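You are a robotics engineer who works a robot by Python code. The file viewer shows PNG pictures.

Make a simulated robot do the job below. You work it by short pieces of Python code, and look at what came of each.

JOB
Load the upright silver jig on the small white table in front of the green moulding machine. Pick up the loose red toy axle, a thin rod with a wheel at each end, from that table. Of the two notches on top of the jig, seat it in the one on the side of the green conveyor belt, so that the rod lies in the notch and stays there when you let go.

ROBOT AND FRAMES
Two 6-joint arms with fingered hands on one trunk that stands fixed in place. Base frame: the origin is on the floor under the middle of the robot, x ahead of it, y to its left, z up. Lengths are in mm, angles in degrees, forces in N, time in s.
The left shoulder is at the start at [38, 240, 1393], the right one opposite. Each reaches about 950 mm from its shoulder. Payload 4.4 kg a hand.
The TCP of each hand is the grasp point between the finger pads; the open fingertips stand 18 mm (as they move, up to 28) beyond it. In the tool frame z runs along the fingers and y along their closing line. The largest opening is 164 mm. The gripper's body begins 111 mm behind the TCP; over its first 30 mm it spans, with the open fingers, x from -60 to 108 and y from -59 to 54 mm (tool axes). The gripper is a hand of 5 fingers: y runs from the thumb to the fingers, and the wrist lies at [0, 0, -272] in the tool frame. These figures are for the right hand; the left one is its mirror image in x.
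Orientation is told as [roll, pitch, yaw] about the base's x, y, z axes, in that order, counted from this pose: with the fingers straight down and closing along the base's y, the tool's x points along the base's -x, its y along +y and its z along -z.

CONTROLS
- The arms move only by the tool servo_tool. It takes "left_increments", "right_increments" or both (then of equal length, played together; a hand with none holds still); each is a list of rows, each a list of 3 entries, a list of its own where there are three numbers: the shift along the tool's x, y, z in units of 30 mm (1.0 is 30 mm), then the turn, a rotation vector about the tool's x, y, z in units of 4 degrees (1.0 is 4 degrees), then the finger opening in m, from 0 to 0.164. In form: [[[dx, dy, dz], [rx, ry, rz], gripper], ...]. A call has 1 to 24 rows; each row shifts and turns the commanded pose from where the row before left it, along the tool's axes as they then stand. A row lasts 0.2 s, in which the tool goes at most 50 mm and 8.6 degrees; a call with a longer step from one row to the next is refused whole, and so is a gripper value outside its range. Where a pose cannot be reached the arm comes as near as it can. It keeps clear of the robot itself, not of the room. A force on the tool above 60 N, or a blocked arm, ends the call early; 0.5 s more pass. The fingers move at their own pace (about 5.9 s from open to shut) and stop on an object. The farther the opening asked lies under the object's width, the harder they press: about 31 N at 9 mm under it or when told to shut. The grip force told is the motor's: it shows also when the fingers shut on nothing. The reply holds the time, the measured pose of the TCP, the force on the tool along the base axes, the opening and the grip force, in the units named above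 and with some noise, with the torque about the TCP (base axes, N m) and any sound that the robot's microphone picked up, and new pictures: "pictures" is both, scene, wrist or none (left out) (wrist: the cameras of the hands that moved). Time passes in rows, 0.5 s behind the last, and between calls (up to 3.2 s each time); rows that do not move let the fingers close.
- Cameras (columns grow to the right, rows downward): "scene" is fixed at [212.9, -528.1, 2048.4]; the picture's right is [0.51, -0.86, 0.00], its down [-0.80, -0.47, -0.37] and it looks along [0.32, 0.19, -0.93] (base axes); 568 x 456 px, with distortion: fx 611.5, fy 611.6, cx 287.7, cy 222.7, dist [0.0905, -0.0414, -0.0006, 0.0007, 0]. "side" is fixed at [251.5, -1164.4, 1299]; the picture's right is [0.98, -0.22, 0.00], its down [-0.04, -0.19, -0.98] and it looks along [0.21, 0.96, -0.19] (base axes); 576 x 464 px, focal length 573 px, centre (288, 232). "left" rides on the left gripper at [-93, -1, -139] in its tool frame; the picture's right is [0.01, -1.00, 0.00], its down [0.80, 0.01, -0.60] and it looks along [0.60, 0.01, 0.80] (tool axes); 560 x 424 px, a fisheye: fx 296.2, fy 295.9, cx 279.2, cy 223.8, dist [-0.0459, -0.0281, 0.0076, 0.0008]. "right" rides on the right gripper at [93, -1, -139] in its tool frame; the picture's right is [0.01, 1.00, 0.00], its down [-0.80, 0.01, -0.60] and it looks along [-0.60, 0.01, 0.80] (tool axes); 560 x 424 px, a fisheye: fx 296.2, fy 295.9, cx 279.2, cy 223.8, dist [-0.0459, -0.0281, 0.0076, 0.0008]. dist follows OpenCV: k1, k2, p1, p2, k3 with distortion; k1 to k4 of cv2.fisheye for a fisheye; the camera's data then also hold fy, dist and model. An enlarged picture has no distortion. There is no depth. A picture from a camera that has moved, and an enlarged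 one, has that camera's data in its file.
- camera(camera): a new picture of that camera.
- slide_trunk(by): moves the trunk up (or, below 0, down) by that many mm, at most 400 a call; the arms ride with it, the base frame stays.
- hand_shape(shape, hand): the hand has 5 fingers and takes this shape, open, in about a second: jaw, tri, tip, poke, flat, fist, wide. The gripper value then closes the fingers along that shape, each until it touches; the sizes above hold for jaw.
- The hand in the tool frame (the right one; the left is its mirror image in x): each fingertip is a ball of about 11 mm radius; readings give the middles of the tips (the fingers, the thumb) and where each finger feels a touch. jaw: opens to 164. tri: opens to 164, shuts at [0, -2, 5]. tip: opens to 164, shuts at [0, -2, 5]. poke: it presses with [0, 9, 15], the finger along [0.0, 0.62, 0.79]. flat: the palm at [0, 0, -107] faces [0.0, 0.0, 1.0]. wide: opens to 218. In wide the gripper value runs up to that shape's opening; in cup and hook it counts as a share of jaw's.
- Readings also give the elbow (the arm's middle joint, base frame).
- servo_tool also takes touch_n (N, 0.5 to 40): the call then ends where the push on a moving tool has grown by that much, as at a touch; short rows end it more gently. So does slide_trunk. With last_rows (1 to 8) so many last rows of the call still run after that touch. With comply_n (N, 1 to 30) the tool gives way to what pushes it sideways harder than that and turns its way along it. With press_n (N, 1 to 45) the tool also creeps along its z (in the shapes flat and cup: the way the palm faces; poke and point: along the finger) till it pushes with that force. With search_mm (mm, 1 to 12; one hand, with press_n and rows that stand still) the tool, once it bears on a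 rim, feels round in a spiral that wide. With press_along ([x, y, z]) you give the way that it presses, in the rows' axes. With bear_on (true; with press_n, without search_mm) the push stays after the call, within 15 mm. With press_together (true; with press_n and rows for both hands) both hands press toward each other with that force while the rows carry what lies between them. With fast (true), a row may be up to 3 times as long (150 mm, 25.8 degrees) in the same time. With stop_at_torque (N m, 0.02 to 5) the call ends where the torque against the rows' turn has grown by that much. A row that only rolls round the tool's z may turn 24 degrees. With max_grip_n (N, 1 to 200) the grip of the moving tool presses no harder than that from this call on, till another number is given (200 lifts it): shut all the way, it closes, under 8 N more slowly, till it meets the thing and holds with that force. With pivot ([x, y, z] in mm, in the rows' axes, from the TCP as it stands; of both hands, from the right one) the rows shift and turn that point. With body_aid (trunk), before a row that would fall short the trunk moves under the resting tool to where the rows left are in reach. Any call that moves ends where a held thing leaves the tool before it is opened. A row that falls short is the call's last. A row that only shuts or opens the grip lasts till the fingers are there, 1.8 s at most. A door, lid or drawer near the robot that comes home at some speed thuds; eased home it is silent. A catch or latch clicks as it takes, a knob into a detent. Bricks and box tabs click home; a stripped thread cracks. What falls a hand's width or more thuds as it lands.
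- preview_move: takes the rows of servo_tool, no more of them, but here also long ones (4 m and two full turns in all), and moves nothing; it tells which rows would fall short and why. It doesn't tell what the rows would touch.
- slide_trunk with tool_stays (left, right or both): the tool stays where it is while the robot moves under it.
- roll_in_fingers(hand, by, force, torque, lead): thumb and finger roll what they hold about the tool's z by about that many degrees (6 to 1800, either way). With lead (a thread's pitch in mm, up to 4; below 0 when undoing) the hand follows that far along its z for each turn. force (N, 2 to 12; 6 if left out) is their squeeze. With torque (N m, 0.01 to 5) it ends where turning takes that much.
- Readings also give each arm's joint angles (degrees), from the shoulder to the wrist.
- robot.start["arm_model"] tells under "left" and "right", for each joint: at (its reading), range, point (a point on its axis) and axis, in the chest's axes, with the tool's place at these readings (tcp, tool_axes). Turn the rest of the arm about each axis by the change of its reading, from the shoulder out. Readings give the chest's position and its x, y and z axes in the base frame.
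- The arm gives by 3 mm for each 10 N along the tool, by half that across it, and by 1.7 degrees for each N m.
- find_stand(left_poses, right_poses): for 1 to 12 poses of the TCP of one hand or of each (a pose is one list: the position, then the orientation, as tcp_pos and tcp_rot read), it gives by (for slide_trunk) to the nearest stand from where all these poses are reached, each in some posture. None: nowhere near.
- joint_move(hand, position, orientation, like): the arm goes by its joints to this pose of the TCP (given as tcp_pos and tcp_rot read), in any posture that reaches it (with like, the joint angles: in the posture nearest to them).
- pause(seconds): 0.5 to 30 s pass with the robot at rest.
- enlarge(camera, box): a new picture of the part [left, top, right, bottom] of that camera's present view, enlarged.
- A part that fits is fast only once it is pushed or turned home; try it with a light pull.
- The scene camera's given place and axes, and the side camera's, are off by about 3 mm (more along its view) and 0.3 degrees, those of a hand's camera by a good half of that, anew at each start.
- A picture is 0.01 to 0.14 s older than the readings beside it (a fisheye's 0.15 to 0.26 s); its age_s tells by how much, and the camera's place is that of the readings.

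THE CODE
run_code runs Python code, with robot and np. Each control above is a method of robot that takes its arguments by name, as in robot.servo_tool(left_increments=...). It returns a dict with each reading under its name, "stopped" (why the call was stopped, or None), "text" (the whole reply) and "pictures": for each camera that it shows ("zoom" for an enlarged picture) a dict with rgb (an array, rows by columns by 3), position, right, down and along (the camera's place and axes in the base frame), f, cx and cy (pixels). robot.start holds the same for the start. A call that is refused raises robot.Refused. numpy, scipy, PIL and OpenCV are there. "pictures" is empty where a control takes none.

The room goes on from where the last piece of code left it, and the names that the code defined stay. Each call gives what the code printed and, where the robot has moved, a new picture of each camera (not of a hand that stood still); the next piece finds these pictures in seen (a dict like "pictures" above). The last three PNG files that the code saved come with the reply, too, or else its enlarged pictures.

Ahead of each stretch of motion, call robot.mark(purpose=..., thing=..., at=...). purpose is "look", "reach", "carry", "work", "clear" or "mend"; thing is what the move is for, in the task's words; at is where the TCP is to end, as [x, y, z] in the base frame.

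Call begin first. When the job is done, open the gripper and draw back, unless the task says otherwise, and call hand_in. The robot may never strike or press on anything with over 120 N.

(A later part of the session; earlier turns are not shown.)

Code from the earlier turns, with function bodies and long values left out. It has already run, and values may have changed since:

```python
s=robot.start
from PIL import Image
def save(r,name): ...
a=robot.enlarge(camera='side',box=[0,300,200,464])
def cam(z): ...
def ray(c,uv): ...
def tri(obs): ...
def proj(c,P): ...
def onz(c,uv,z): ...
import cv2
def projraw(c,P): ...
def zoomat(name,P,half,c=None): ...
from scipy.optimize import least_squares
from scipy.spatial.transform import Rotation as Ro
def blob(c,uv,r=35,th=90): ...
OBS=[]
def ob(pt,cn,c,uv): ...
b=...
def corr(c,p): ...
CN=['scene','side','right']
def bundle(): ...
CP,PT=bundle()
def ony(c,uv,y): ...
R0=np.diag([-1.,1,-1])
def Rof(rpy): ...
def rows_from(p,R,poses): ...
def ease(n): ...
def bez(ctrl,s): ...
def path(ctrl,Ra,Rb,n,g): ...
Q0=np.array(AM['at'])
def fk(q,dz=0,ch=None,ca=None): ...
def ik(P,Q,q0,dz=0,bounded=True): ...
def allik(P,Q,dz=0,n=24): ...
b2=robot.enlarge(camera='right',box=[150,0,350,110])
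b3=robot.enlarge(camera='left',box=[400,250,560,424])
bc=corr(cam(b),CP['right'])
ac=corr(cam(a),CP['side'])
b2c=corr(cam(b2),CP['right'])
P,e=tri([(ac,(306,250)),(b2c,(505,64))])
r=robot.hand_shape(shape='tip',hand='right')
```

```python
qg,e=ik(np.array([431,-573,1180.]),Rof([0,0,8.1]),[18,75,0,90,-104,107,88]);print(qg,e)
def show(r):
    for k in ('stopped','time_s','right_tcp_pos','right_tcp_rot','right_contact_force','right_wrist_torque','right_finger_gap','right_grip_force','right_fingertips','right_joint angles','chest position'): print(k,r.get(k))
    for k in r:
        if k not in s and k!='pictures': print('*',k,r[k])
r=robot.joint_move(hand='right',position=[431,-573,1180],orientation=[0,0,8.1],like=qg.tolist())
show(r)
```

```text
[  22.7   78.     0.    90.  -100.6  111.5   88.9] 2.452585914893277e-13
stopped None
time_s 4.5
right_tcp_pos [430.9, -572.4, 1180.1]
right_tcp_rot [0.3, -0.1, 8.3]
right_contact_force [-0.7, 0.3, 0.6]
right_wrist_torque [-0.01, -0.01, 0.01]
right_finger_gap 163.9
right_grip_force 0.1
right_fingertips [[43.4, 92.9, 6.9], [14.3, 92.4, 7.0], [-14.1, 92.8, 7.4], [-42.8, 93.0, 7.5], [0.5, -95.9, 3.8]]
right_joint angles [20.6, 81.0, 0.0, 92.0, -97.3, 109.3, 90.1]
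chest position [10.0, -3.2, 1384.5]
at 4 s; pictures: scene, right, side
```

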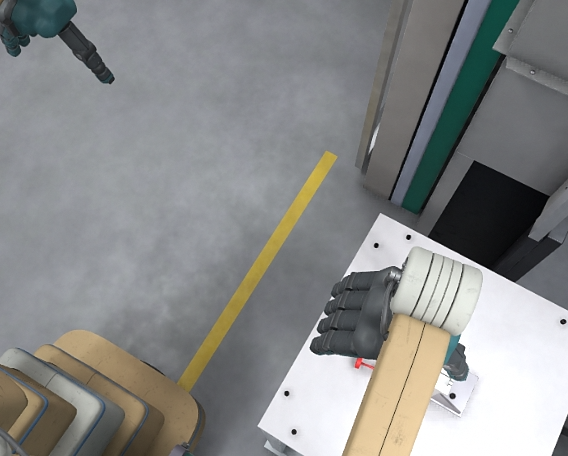

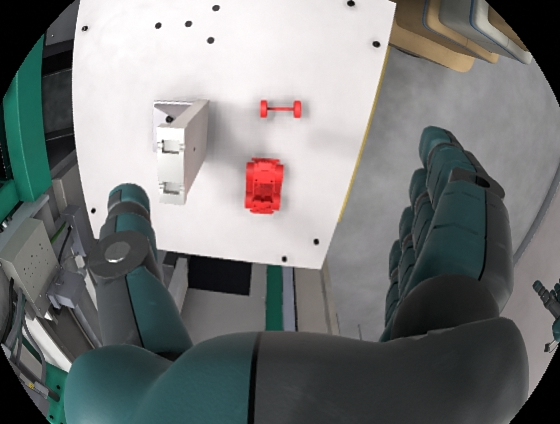

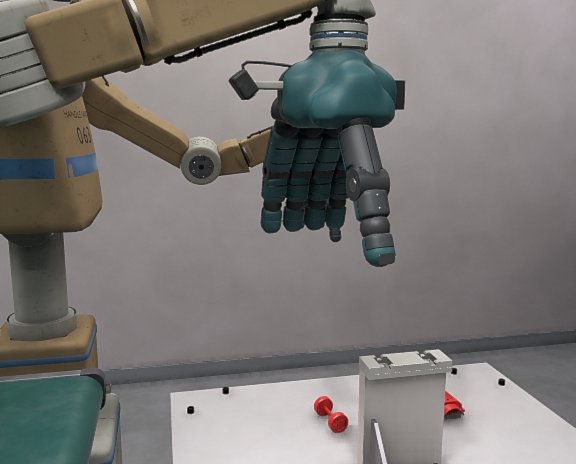

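```python
cr=seen['right']
B1=zoomat('right',[431,-573,961],30,cr);B2=zoomat('right',[472,-676,1070],48,cr);B3=zoomat('right',[670,-490,950],35,cr)
for i,z in enumerate((B1,B2,B3)):
    Image.fromarray(z['rgb']).save(f't{i}.png');print(z['position'],np.round(z['along'],4).tolist(),z['f'])
print(cr['position'])
for p in ('w+','w-'): print(p,proj(corr(B1,CP['right']),PT[p]))
for p in ('jn+','jn-','jf+','jf-'): print(p,proj(corr(B2,CP['right']),PT[p]))
for p in ('s3','s4','cf'): print(p,proj(corr(B3,CP['right']),PT[p]))
rr=robot.camera(camera='right');print(rr.keys());print(rr['text'])
```

```text
[ 340.2 -588.7 1319.2] [0.5925, 0.0951, -0.7998] 2089.1
[ 340.2 -588.7 1319.2] [0.5925, 0.0951, -0.7998] 1302.8
[ 340.2 -588.7 1319.2] [0.5925, 0.0951, -0.7998] 2089.1
[ 340.2 -588.7 1319.2]
w+ [405.8 305.2]
w- [155.3 302.5]
jn+ [376.6 129.6]
jn- [227.6 107.5]
jf+ [399.1 500.4]
jf- [274.7 485.2]
s3 [350.9 192.8]
s4 [125.5 315.1]
cf [385.7 390.4]
dict_keys(['stopped', 'text', 'taken', 'pictures'])
taken
at 4 s; pictures: t0.png, t1.png, t2.png
```

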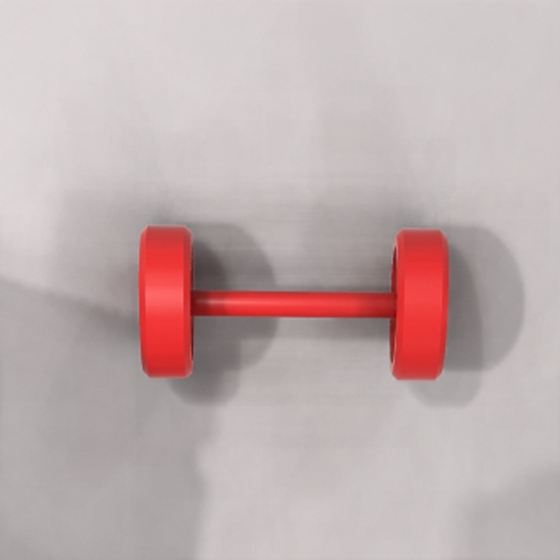

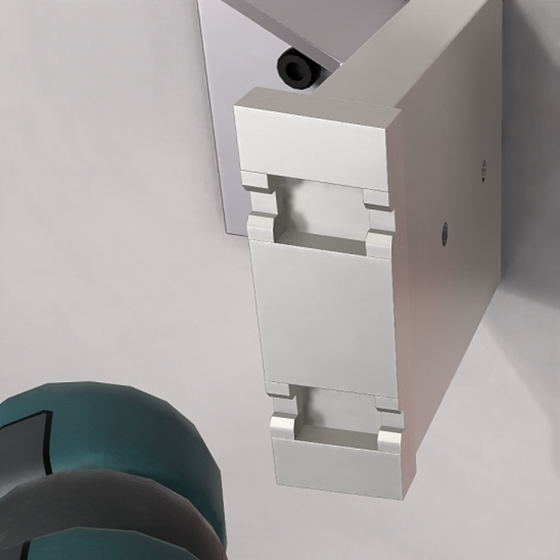

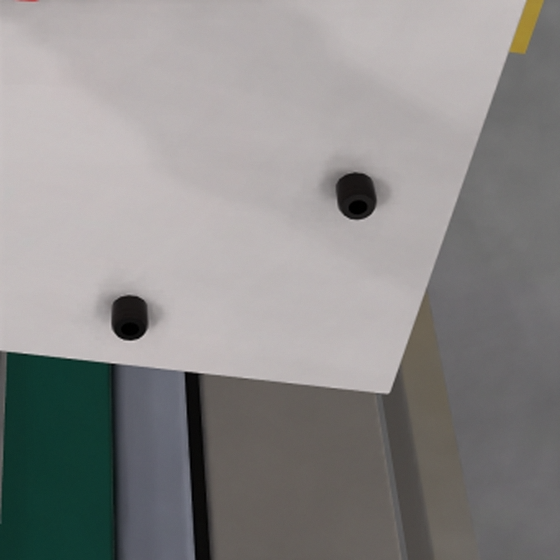

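```python
ob('w+','right',B1,(419.5,304));ob('w-','right',B1,(166,301.5))
for p,uv in {'jn+':(385,128),'jn-':(234,106),'jf+':(403,500),'jf-':(277,484)}.items(): ob(p,'right',B2,uv)
ob('s3','right',B3,blob(B3,(356,196),30,90));ob('s4','right',B3,blob(B3,(129,317),30,90));ob('cf','right',B3,(390,394))
CMD=[np.array([431,-573,1180.]),Rof([0,0,8.1])]
def go(target,Rb,n,g,via=(),**kw):
    pp=path([CMD[0],*via,target],CMD[1],Rb,n,g)
    r=robot.servo_tool(right_increments=rows_from(CMD[0],CMD[1],pp),**kw)
    CMD[0]=np.array(target,float);CMD[1]=Rb
    show(r);return r
robot.mark(purpose='reach',thing='red toy axle',at=[431,-572,1070])
r=go([431,-572,1070],CMD[1],16,0.070)
```

```text
stopped None
time_s 7.9
right_tcp_pos [431.1, -572.6, 1069.3]
right_tcp_rot [0.4, -0.1, 8.3]
right_contact_force [-0.5, 0.4, -0.3]
right_wrist_torque [0.0, 0.0, -0.03]
right_finger_gap 69.2
right_grip_force 0.2
right_fingertips [[42.9, 45.8, 7.5], [14.0, 45.6, 6.5], [-13.3, 46.2, 6.7], [-42.5, 45.2, 6.8], [0.1, -48.4, 3.5]]
right_joint angles [12.6, 71.6, 0.0, 92.2, -107.4, 102.2, 87.6]
chest position [10.1, -3.3, 1384.4]
* right joints allow a turn about the tool's z of [80.0, -260.0]
at 8 s; pictures: scene, right, side
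```

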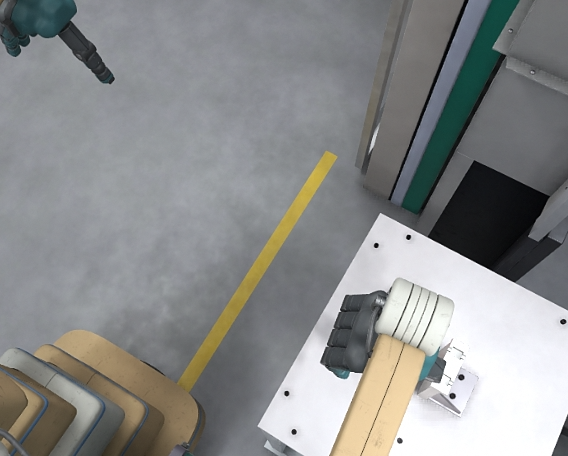

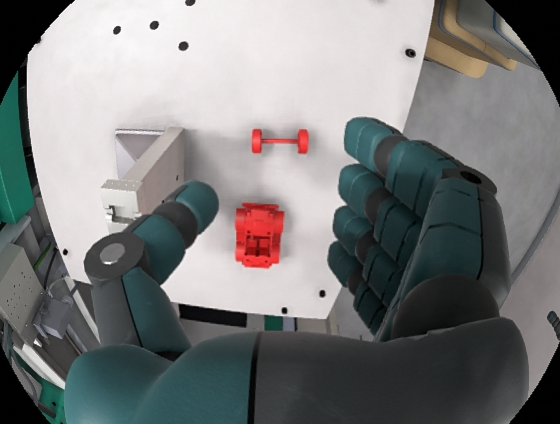

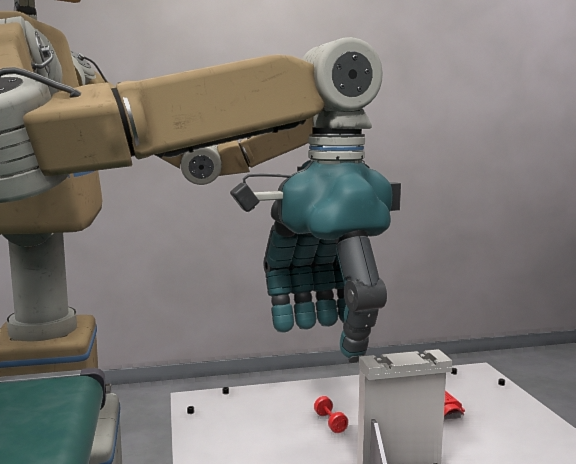

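```python
r3=r
cr=seen['right']
C1=zoomat('right',[431,-573,961],42,cr)
K1=robot.enlarge(camera='right',box=[70,160,240,330])['pictures']['zoom']
K2=robot.enlarge(camera='side',box=[255,215,455,375])['pictures']['zoom']
K3=robot.enlarge(camera='scene',box=[395,325,495,405])['pictures']['zoom']
for i,z in enumerate((K1,K2,K3)):
    Image.fromarray(z['rgb']).resize((z['rgb'].shape[1]*2,z['rgb'].shape[0]*2),Image.LANCZOS).save(f't{i}.png')
```

```text
at 8 s; pictures: t0.png, t1.png, t2.png
```

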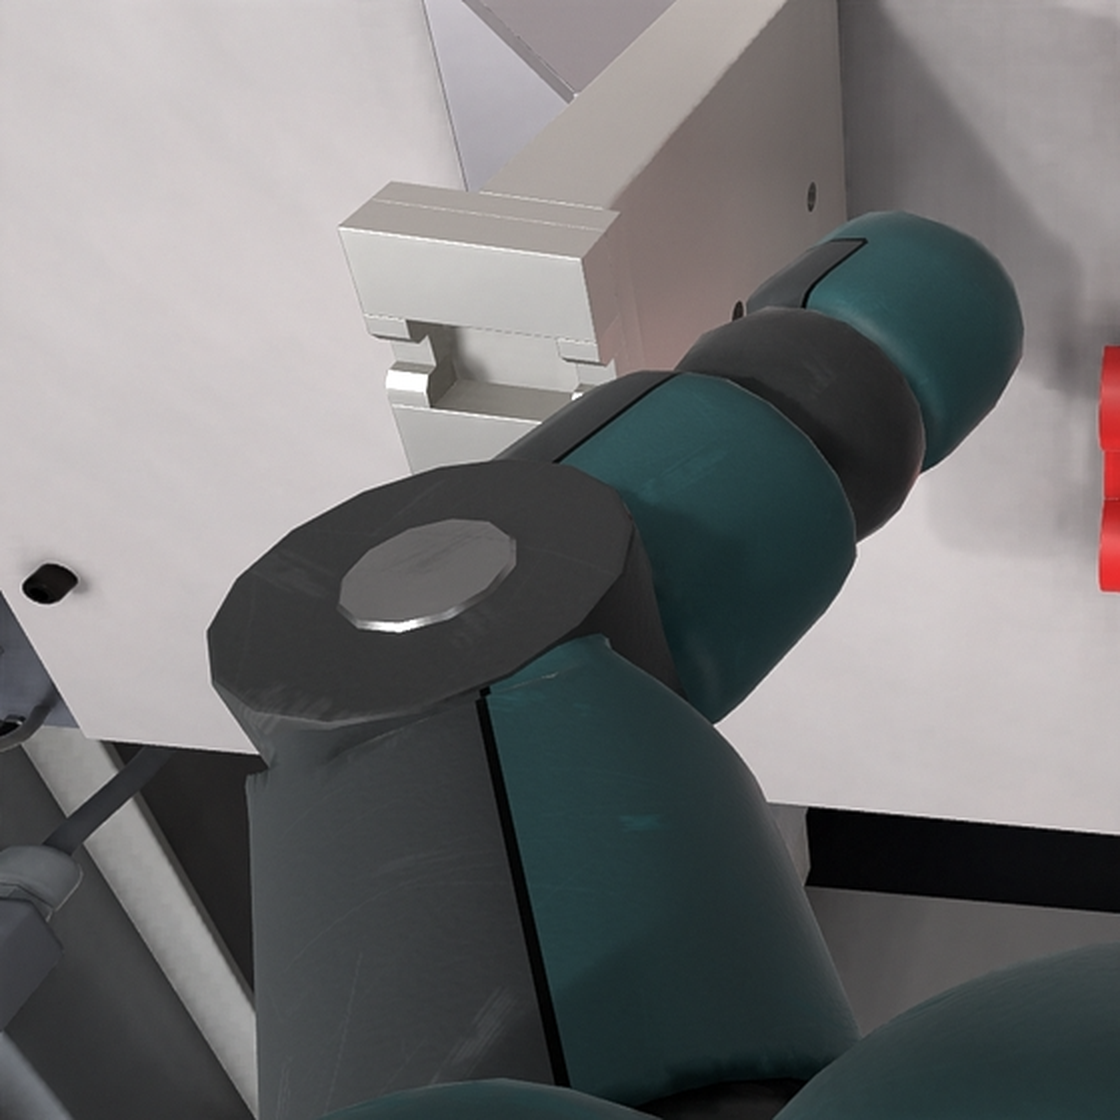

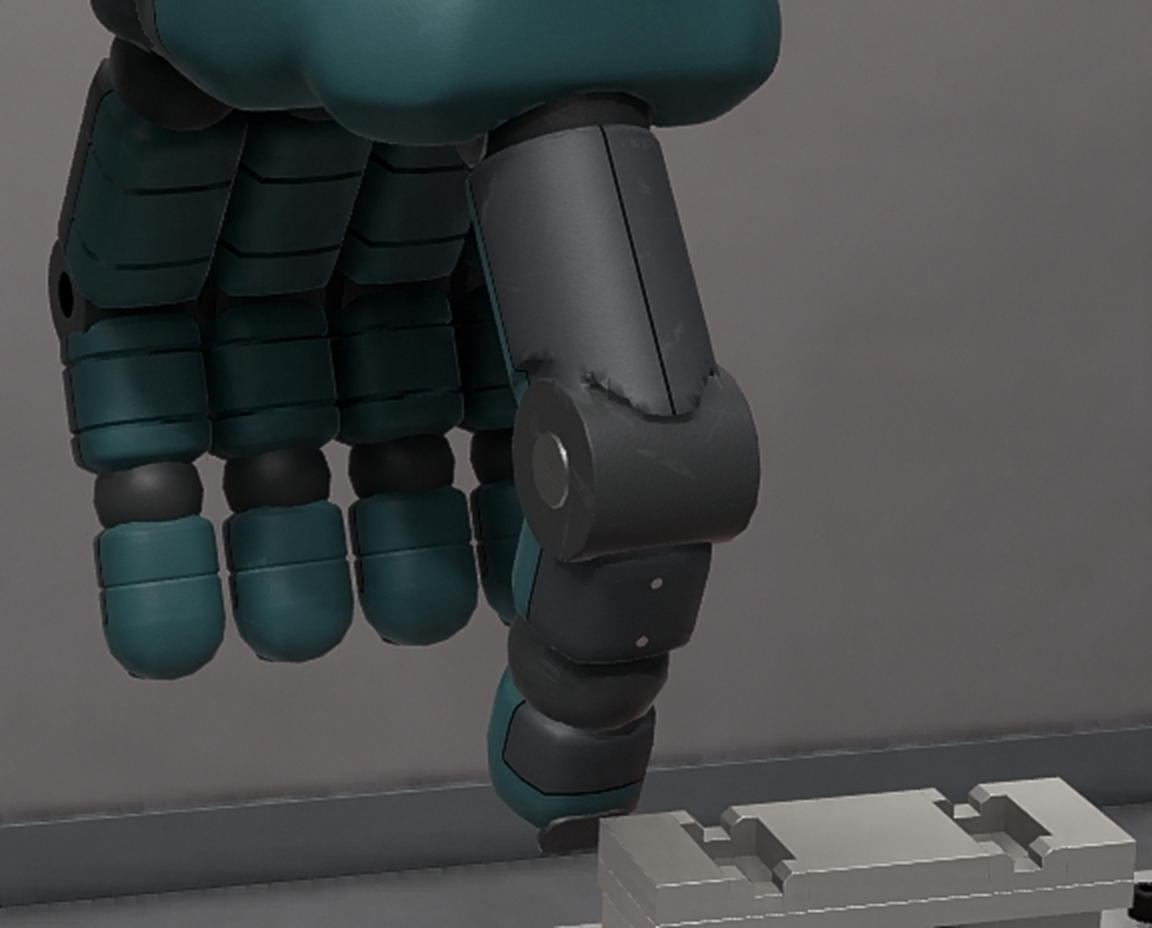

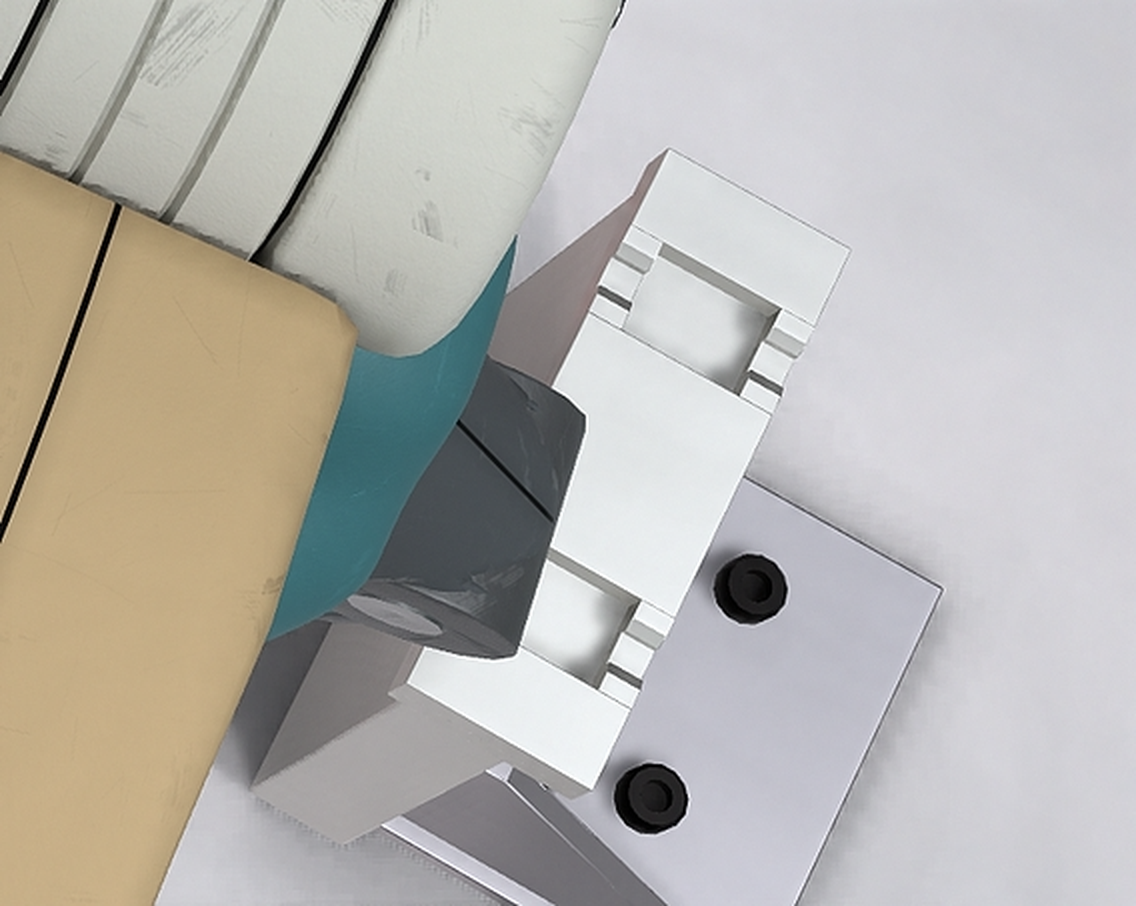

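```python
h=lambda u,v:(u/2,v/2)
K1c,K2c,K3c=corr(K1,CP['right']),corr(K2,CP['side']),corr(K3,CP['scene'])
hub,e=tri([(K1c,h(428,572)),(K2c,h(547,470)),(K3c,h(395,616))]);print(hub,e)
pt=np.array(r3['right_tcp_pos']);Rt=Rof(r3['right_tcp_rot'])
print('hub tool',Rt.T@(hub-pt))
for uv in [(517,652),(586,420)]:
    P=onz(K3c,h(*uv),hub[2]+2);print(P,Rt.T@(P-pt))
# thumb tip / finger tips overlay
im=cv2.resize(K2['rgb'],None,fx=2,fy=2,interpolation=cv2.INTER_CUBIC)
for t in r3['right_fingertips']:
    P=pt+Rt@np.array(t);uv=proj(K2c,P)*2;rad=11*K2['f']/((P-K2c['position'])@K2c['along'])*2
    cv2.circle(im,tuple(int(x) for x in uv),int(rad),(255,255,0),1)
Image.fromarray(im).save('t0.png')
im=cv2.resize(K1['rgb'],None,fx=2,fy=2,interpolation=cv2.INTER_CUBIC)
def sphere_outline(c,P,rad):
    d=P-c['position'];L=np.linalg.norm(d);d/=L;u=np.cross(d,[0,0,1.]);u/=np.linalg.norm(u);v=np.cross(d,u)
    t=np.linspace(0,2*np.pi,60);rr=rad*L/np.sqrt(L*L-rad*rad)
    return proj(c,P+rr*(np.outer(np.cos(t),u)+np.outer(np.sin(t),v)))
for rad in (11,14):
    cv2.polylines(im,[np.int32(sphere_outline(K1c,pt+Rt@np.array(r3['right_fingertips'][4]),rad)*2)],True,(255,255,0),1)
Image.fromarray(im).save('t1.png')
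Image.fromarray(C1['rgb']).resize((1120,1120),Image.LANCZOS).save('t2.png')
```

```text
[ 426.4 -648.  1128.4] [1.3, 0.6, 1.0]
hub tool [ 15.5 -73.5 -59.6]
[ 429.2 -664.1 1130.4] [ 14.9 -89.8 -61.8]
[ 460.5 -659.2 1130.4] [-16.7 -89.5 -61.7]
at 8 s; pictures: t0.png, t1.png, t2.png
```

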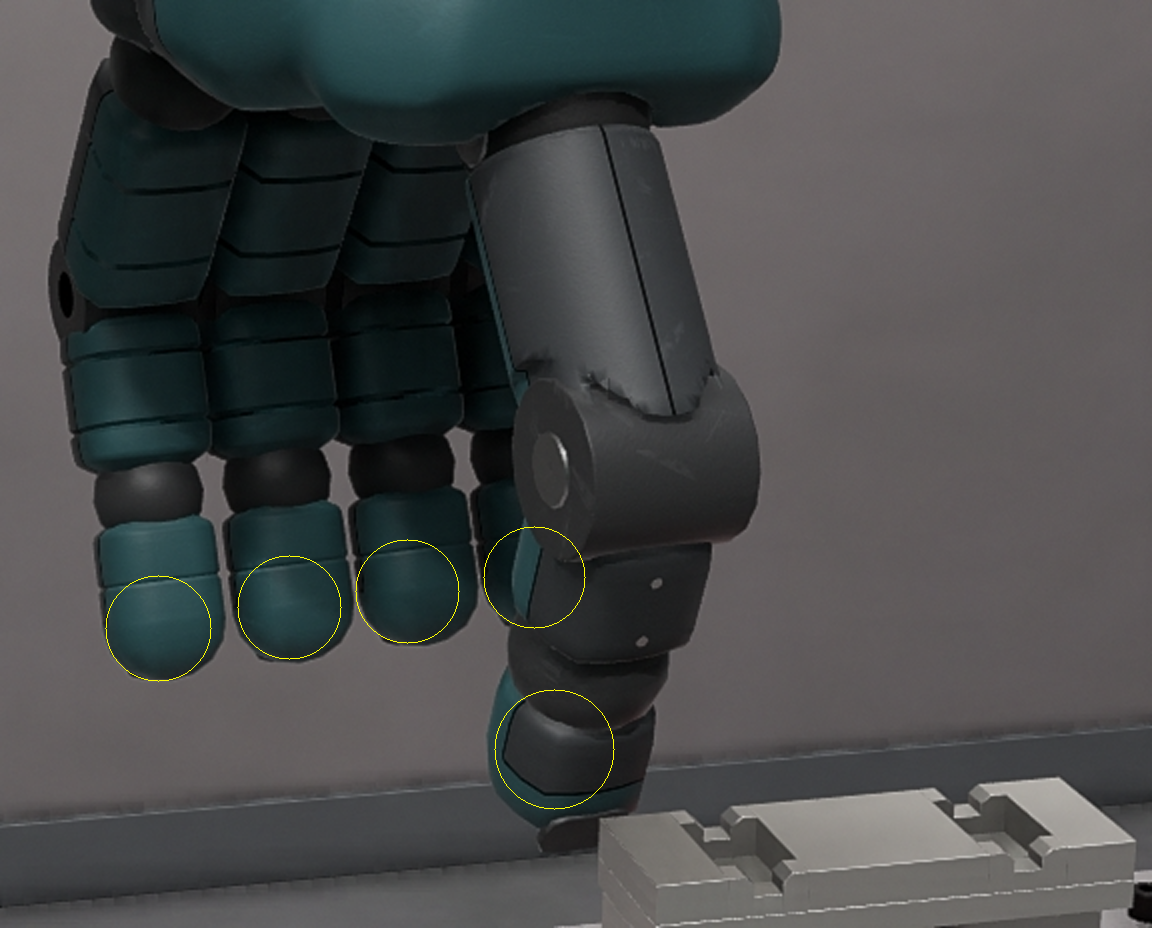

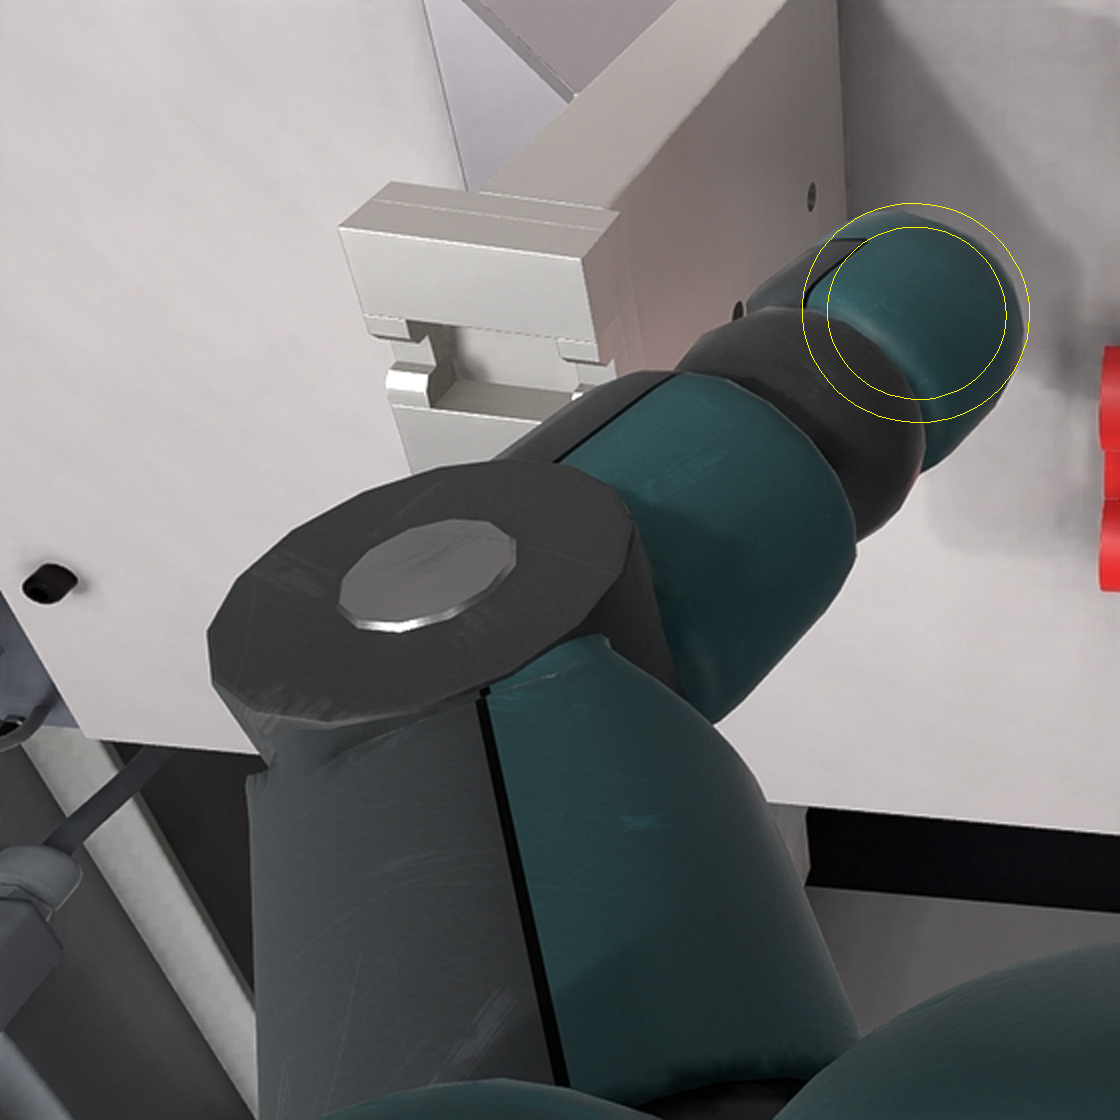

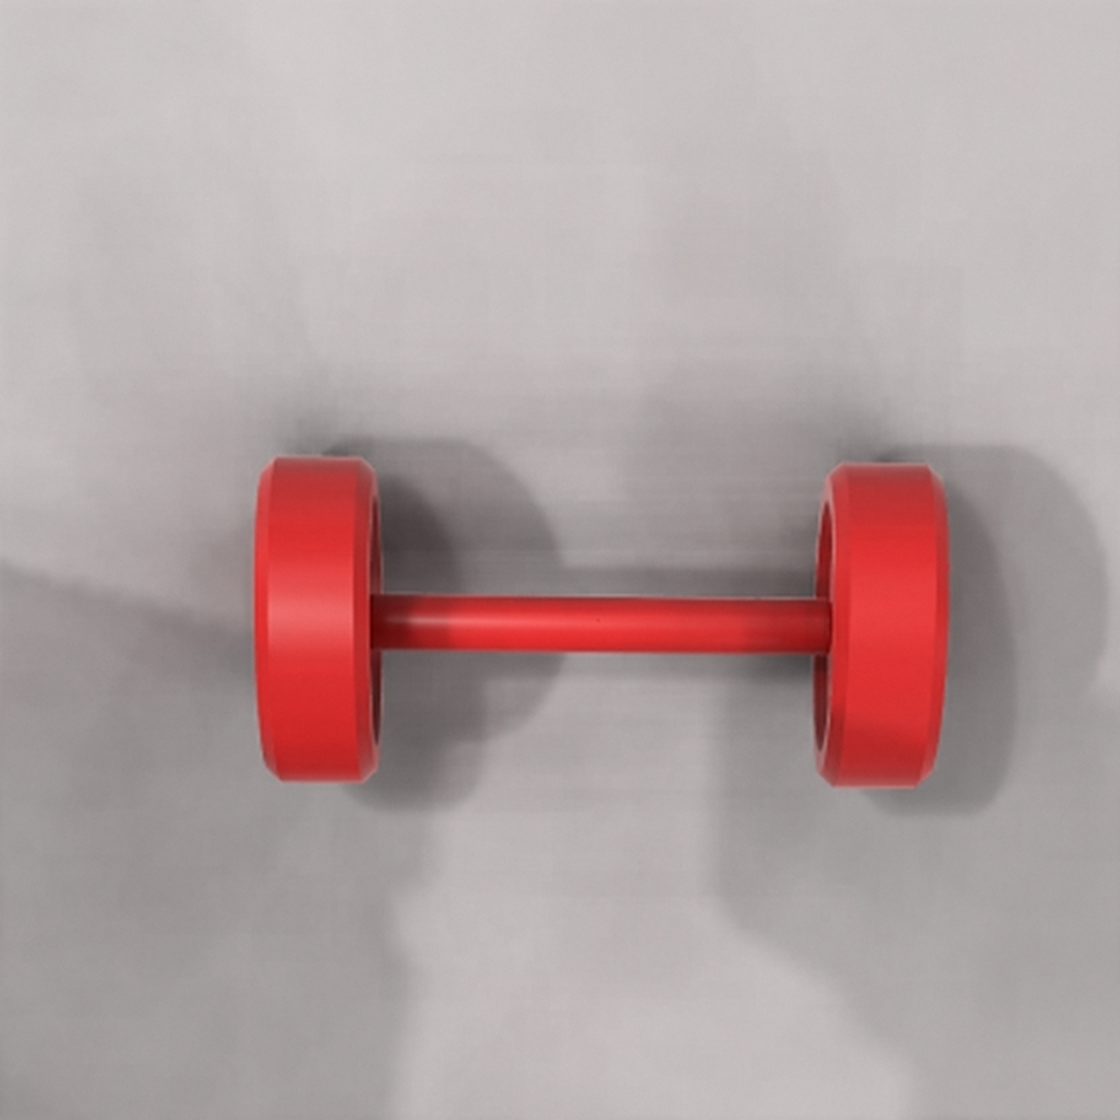

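```python
ob('w+','right',C1,h(881,625));ob('w-','right',C1,h(319,619.5))
ob('jn+','right',K1,h(581,258));ob('jn-','right',K1,h(339,227))
def vkey(c): return tuple(np.round(np.array(c['position'])/4).astype(int))
def bundle2():
    pts=sorted({o[0] for o in OBS});views=sorted({vkey(o[2]) for o in OBS if o[1]=='right'})
    X0=np.array([PT[p] if p in PT else tri([(o[2],o[3]) for o in OBS if o[0]==p])[0] for p in pts])
    sig=np.array([2,2,4,.2,.2,.2]*2+[1.1,1.1,2,.11,.11,.11]+[.45,.45,.45,.07,.07,.07]*len(views));n=len(sig)
    def f(x):
        r=list(x[:n]/sig)
        for pt,cn,c,uv in OBS:
            i=CN.index(cn);p=x[6*i:6*i+6]
            if cn=='right': j=views.index(vkey(c));p=p+x[18+6*j:24+6*j]
            P=x[n+3*pts.index(pt):][:3]
            r+=list((proj(corr(c,p),P)-uv)/c['f']*((P-c['position'])@c['along'])/0.2)
        return np.array(r)
    res=least_squares(f,np.r_[np.zeros(n),X0.ravel()])
    sd=np.sqrt(np.diag(np.linalg.inv(res.jac.T@res.jac)))
    CP={cn:res.x[6*i:6*i+6] for i,cn in enumerate(CN)};VP={v:res.x[18+6*j:24+6*j] for j,v in enumerate(views)}
    P2={p:res.x[n+3*i:n+3+3*i] for i,p in enumerate(pts)}
    print('rms',np.sqrt(np.mean(res.fun[n:]**2))*0.2)
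    for k,v in {**CP,**VP}.items(): print(k,np.round(v,2).tolist())
    for i,p in enumerate(pts): print(p,P2[p],sd[n+3*i:n+3+3*i])
    return CP,VP,P2
CP,VP,PT=bundle2()
d=PT['w+']-PT['w-'];AC=(PT['w+']+PT['w-'])/2;print(AC,np.degrees(np.arctan2(-d[0],d[1])),np.linalg.norm(d))
C1c=corr(C1,CP['right']+VP[vkey(C1)])
print('dia',np.linalg.norm(onz(C1c,h(319,457),AC[2])-onz(C1c,h(319,782),AC[2]))*abs(ray(C1c,h(319,620))[1][2]))
print('outer',np.linalg.norm(onz(C1c,h(254,620),AC[2]+10)-onz(C1c,h(950,625),AC[2]+10)),'inner',np.linalg.norm(onz(C1c,h(369,620),AC[2]+10)-onz(C1c,h(832,625),AC[2]+10)))
print('rod',np.linalg.norm(onz(C1c,h(600,597),AC[2])-onz(C1c,h(600,652),AC[2]))*abs(ray(C1c,h(600,620))[1][2]))
K2c,K3c=corr(K2,CP['side']),corr(K3,CP['scene'])
for y in (-618,-624,-630): P=ony(K2c,h(560,853),y);print('nail',P,Rt.T@(P-pt))
for uv in [(517,652),(586,420)]: print('knuckle',onz(K3c,h(*uv),hub[2]+2))
```

```text
rms 0.11550104981439924
scene [1.13, 0.77, 2.29, 0.11, 0.17, -0.12]
side [-2.1, 1.48, 3.46, 0.12, -0.06, -0.13]
right [0.16, 0.53, -2.08, 0.01, 0.07, -0.03]
(np.int64(71), np.int64(-111), np.int64(365)) [0.56, 0.25, -0.06, -0.02, 0.03, 0.09]
(np.int64(85), np.int64(-147), np.int64(302)) [-0.49, -0.37, -0.89, 0.05, -0.04, 0.01]
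(np.int64(85), np.int64(-147), np.int64(330)) [-0.04, 0.21, 0.85, -0.03, 0.04, -0.11]
cf [ 703.  -453.8  952. ] [1.7 1.3 2. ]
cn [ 249.6 -453.1  951.5] [1.3 1.2 1.9]
jf+ [ 516.4 -659.9 1071.7] [1.3 1.1 1.5]
jf- [ 516.4 -687.6 1071.8] [1.3 1.2 1.5]
jn+ [ 431.6 -660.1 1071.4] [1.2 1.1 1.5]
jn- [ 431.6 -687.5 1071.6] [1.2 1.1 1.5]
s1 [ 272.8 -511.1  954.8] [1.3 1.2 1.8]
s2 [ 319.8 -469.2  955. ] [1.3 1.2 1.8]
s3 [ 637.9 -478.3  955.6] [1.6 1.2 1.9]
s4 [ 683.6 -523.2  955.7] [1.6 1.2 1.9]
w+ [ 427.7 -550.8  963.5] [1.3 1.1 1.7]
w- [ 433.6 -591.5  963.5] [1.3 1.2 1.7]
[ 430.6 -571.1  963.5] 8.23839528090345 41.12893562378801
dia 22.8470730650907
outer 48.96627407132464 inner 32.57522542709777
rod 3.877040844146676
nail [ 439.2 -618.  1046.7] [ -1.5 -46.3  22.3]
nail [ 437.2 -624.  1049.5] [  1.5 -51.9  19.5]
nail [ 435.1 -630.  1052.2] [  4.4 -57.5  16.7]
knuckle [ 429.1 -662.4 1130.4]
knuckle [ 460.4 -657.5 1130.4]
at 8 s; pictures: none, as the robot has not moved
```

```python
robot.mark(purpose='reach',thing='red toy axle',at=[429.7,-565,977])
r4=go([429.7,-564.8,977.5],CMD[1],10,0.070,via=[[429.7,-562,1058],[429.7,-564.8,1030]],touch_n=5)
cr=seen['right']
D1=zoomat('right',AC,85,cr);D2=zoomat('side',AC+[0,0,8],48,seen['side']);D3=robot.enlarge(camera='scene',box=[395,325,495,405])['pictures']['zoom']
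def sv(zs):
    for i,z in enumerate(zs): Image.fromarray(z['rgb']).resize((z['rgb'].shape[1]*2,z['rgb'].shape[0]*2),Image.LANCZOS).save(f't{i}.png')
sv((D1,D2,D3))
```

```text
stopped None
time_s 12.8
right_tcp_pos [429.1, -564.9, 978.0]
right_tcp_rot [0.4, -0.2, 8.3]
right_contact_force [-0.2, -0.1, 0.6]
right_wrist_torque [0.01, -0.03, 0.03]
right_finger_gap 69.2
right_grip_force 0.0
right_fingertips [[42.9, 45.8, 7.5], [14.0, 45.6, 6.5], [-13.3, 46.2, 6.7], [-42.5, 45.2, 6.8], [0.1, -48.4, 3.5]]
right_joint angles [9.3, 60.9, 0.0, 89.4, -118.9, 98.1, 84.0]
chest position [10.0, -3.1, 1384.4]
* right joints allow a turn about the tool's z of [80.0, -250.0]
at 13 s; pictures: scene, right, side, t0.png, t1.png, t2.png
```

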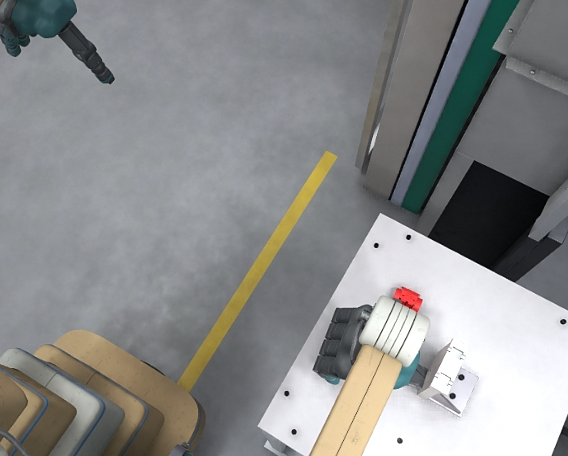

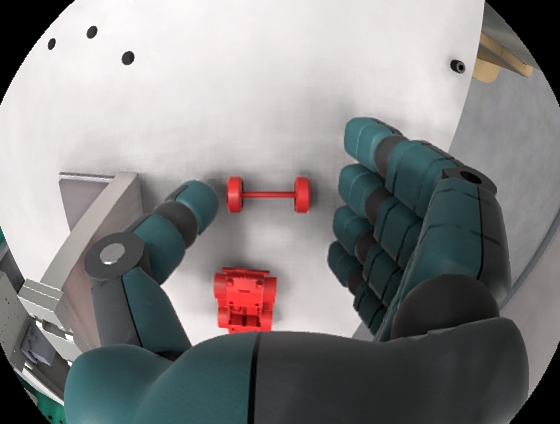

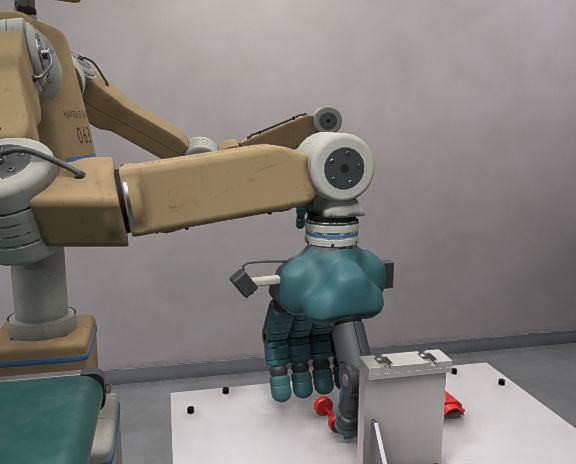

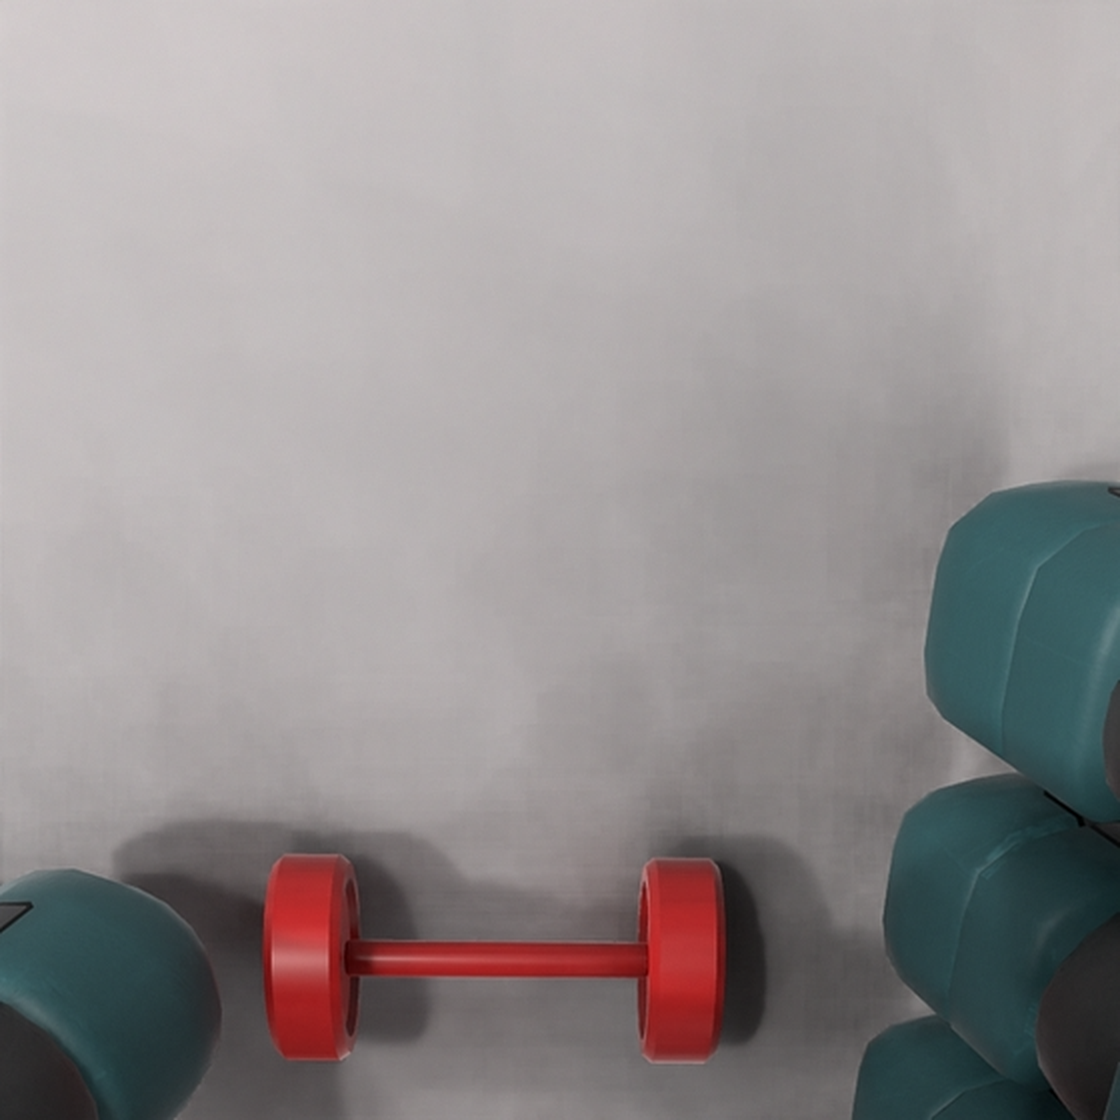

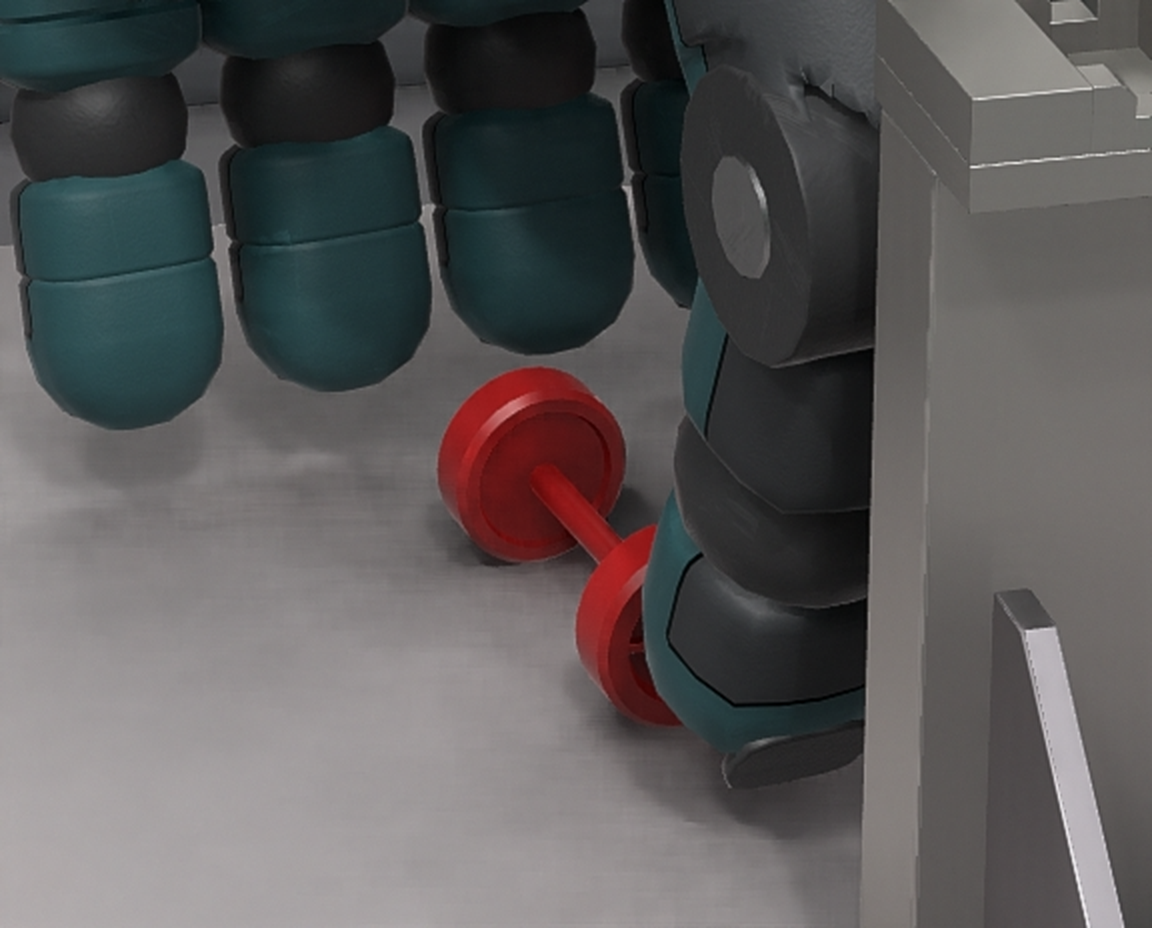

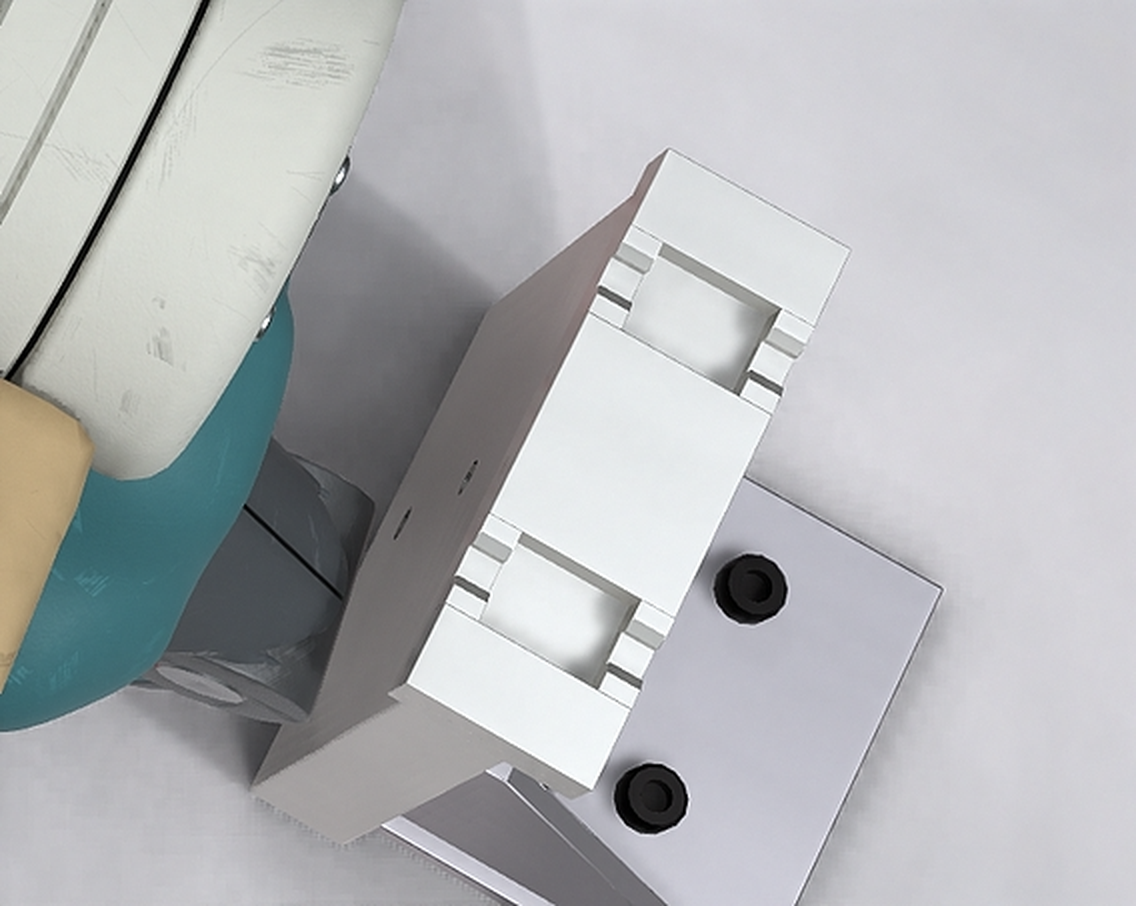

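```python
ob('w+','right',D1,h(682,960.5));ob('w-','right',D1,h(312,956.5))
CP,VP,PT=bundle2()
AC=(PT['w+']+PT['w-'])/2
pt=np.array(r4['right_tcp_pos']);Rt=Rof(r4['right_tcp_rot'])
for k in ('w+','w-'): print(k,Rt.T@(PT[k]-pt))
D2c,D3c=corr(D2,CP['side']),corr(D3,CP['scene'])
hub2,e=tri([(D2c,h(740,217)),(D3c,h(200,683))]);print(hub2,e,Rt.T@(hub2-pt))
print('knuckle',onz(D3c,h(305,716),hub2[2]+2))
im=cv2.resize(D2['rgb'],None,fx=2,fy=2,interpolation=cv2.INTER_CUBIC)
for t,rad in zip(r4['right_fingertips'],(11,11,11,11,14)):
    cv2.polylines(im,[np.int32(sphere_outline(D2c,pt+Rt@np.array(t),rad)*2)],True,(255,255,0),1)
Image.fromarray(im).save('t0.png')
```

```text
rms 0.11576861182935241
scene [1.29, 0.85, 2.66, 0.11, 0.13, -0.11]
side [-2.35, 1.49, 4.2, 0.15, -0.07, -0.1]
right [0.1, 0.57, -2.2, 0.03, 0.11, -0.0]
(np.int64(71), np.int64(-111), np.int64(365)) [0.58, 0.24, -0.1, -0.01, 0.03, 0.09]
(np.int64(84), np.int64(-145), np.int64(279)) [-0.49, 0.09, 0.13, -0.01, -0.04, -0.01]
(np.int64(85), np.int64(-147), np.int64(302)) [-0.23, -0.39, -0.97, 0.06, -0.01, 0.02]
(np.int64(85), np.int64(-147), np.int64(330)) [0.16, 0.16, 0.83, -0.02, 0.05, -0.1]
cf [ 702.4 -453.4  952.4] [1.7 1.2 1.8]
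cn [ 249.4 -452.7  952. ] [1.3 1.2 1.8]
jf+ [ 516.  -659.4 1071.9] [1.2 1.1 1.4]
jf- [ 515.9 -687.1 1072. ] [1.2 1.1 1.4]
jn+ [ 431.2 -659.6 1071.7] [1.2 1.1 1.4]
jn- [ 431.2 -687.  1071.8] [1.2 1.1 1.4]
s1 [ 272.5 -510.6  955.3] [1.3 1.1 1.7]
s2 [ 319.4 -468.8  955.6] [1.3 1.1 1.7]
s3 [ 637.3 -477.9  956. ] [1.5 1.2 1.8]
s4 [ 683.  -522.7  956. ] [1.6 1.2 1.8]
w+ [ 427.3 -550.3  963.9] [1.3 1.1 1.6]
w- [ 433.2 -591.   963.9] [1.3 1.1 1.6]
w+ [-0.3 14.7 14.2]
w- [ -0.2 -26.5  13.9]
[ 424.1 -638.7 1037.9] [0.0, 0.0] [ 15.4 -71.8 -60.5]
knuckle [ 427.1 -653.1 1039.9]
at 13 s; pictures: t0.png
```

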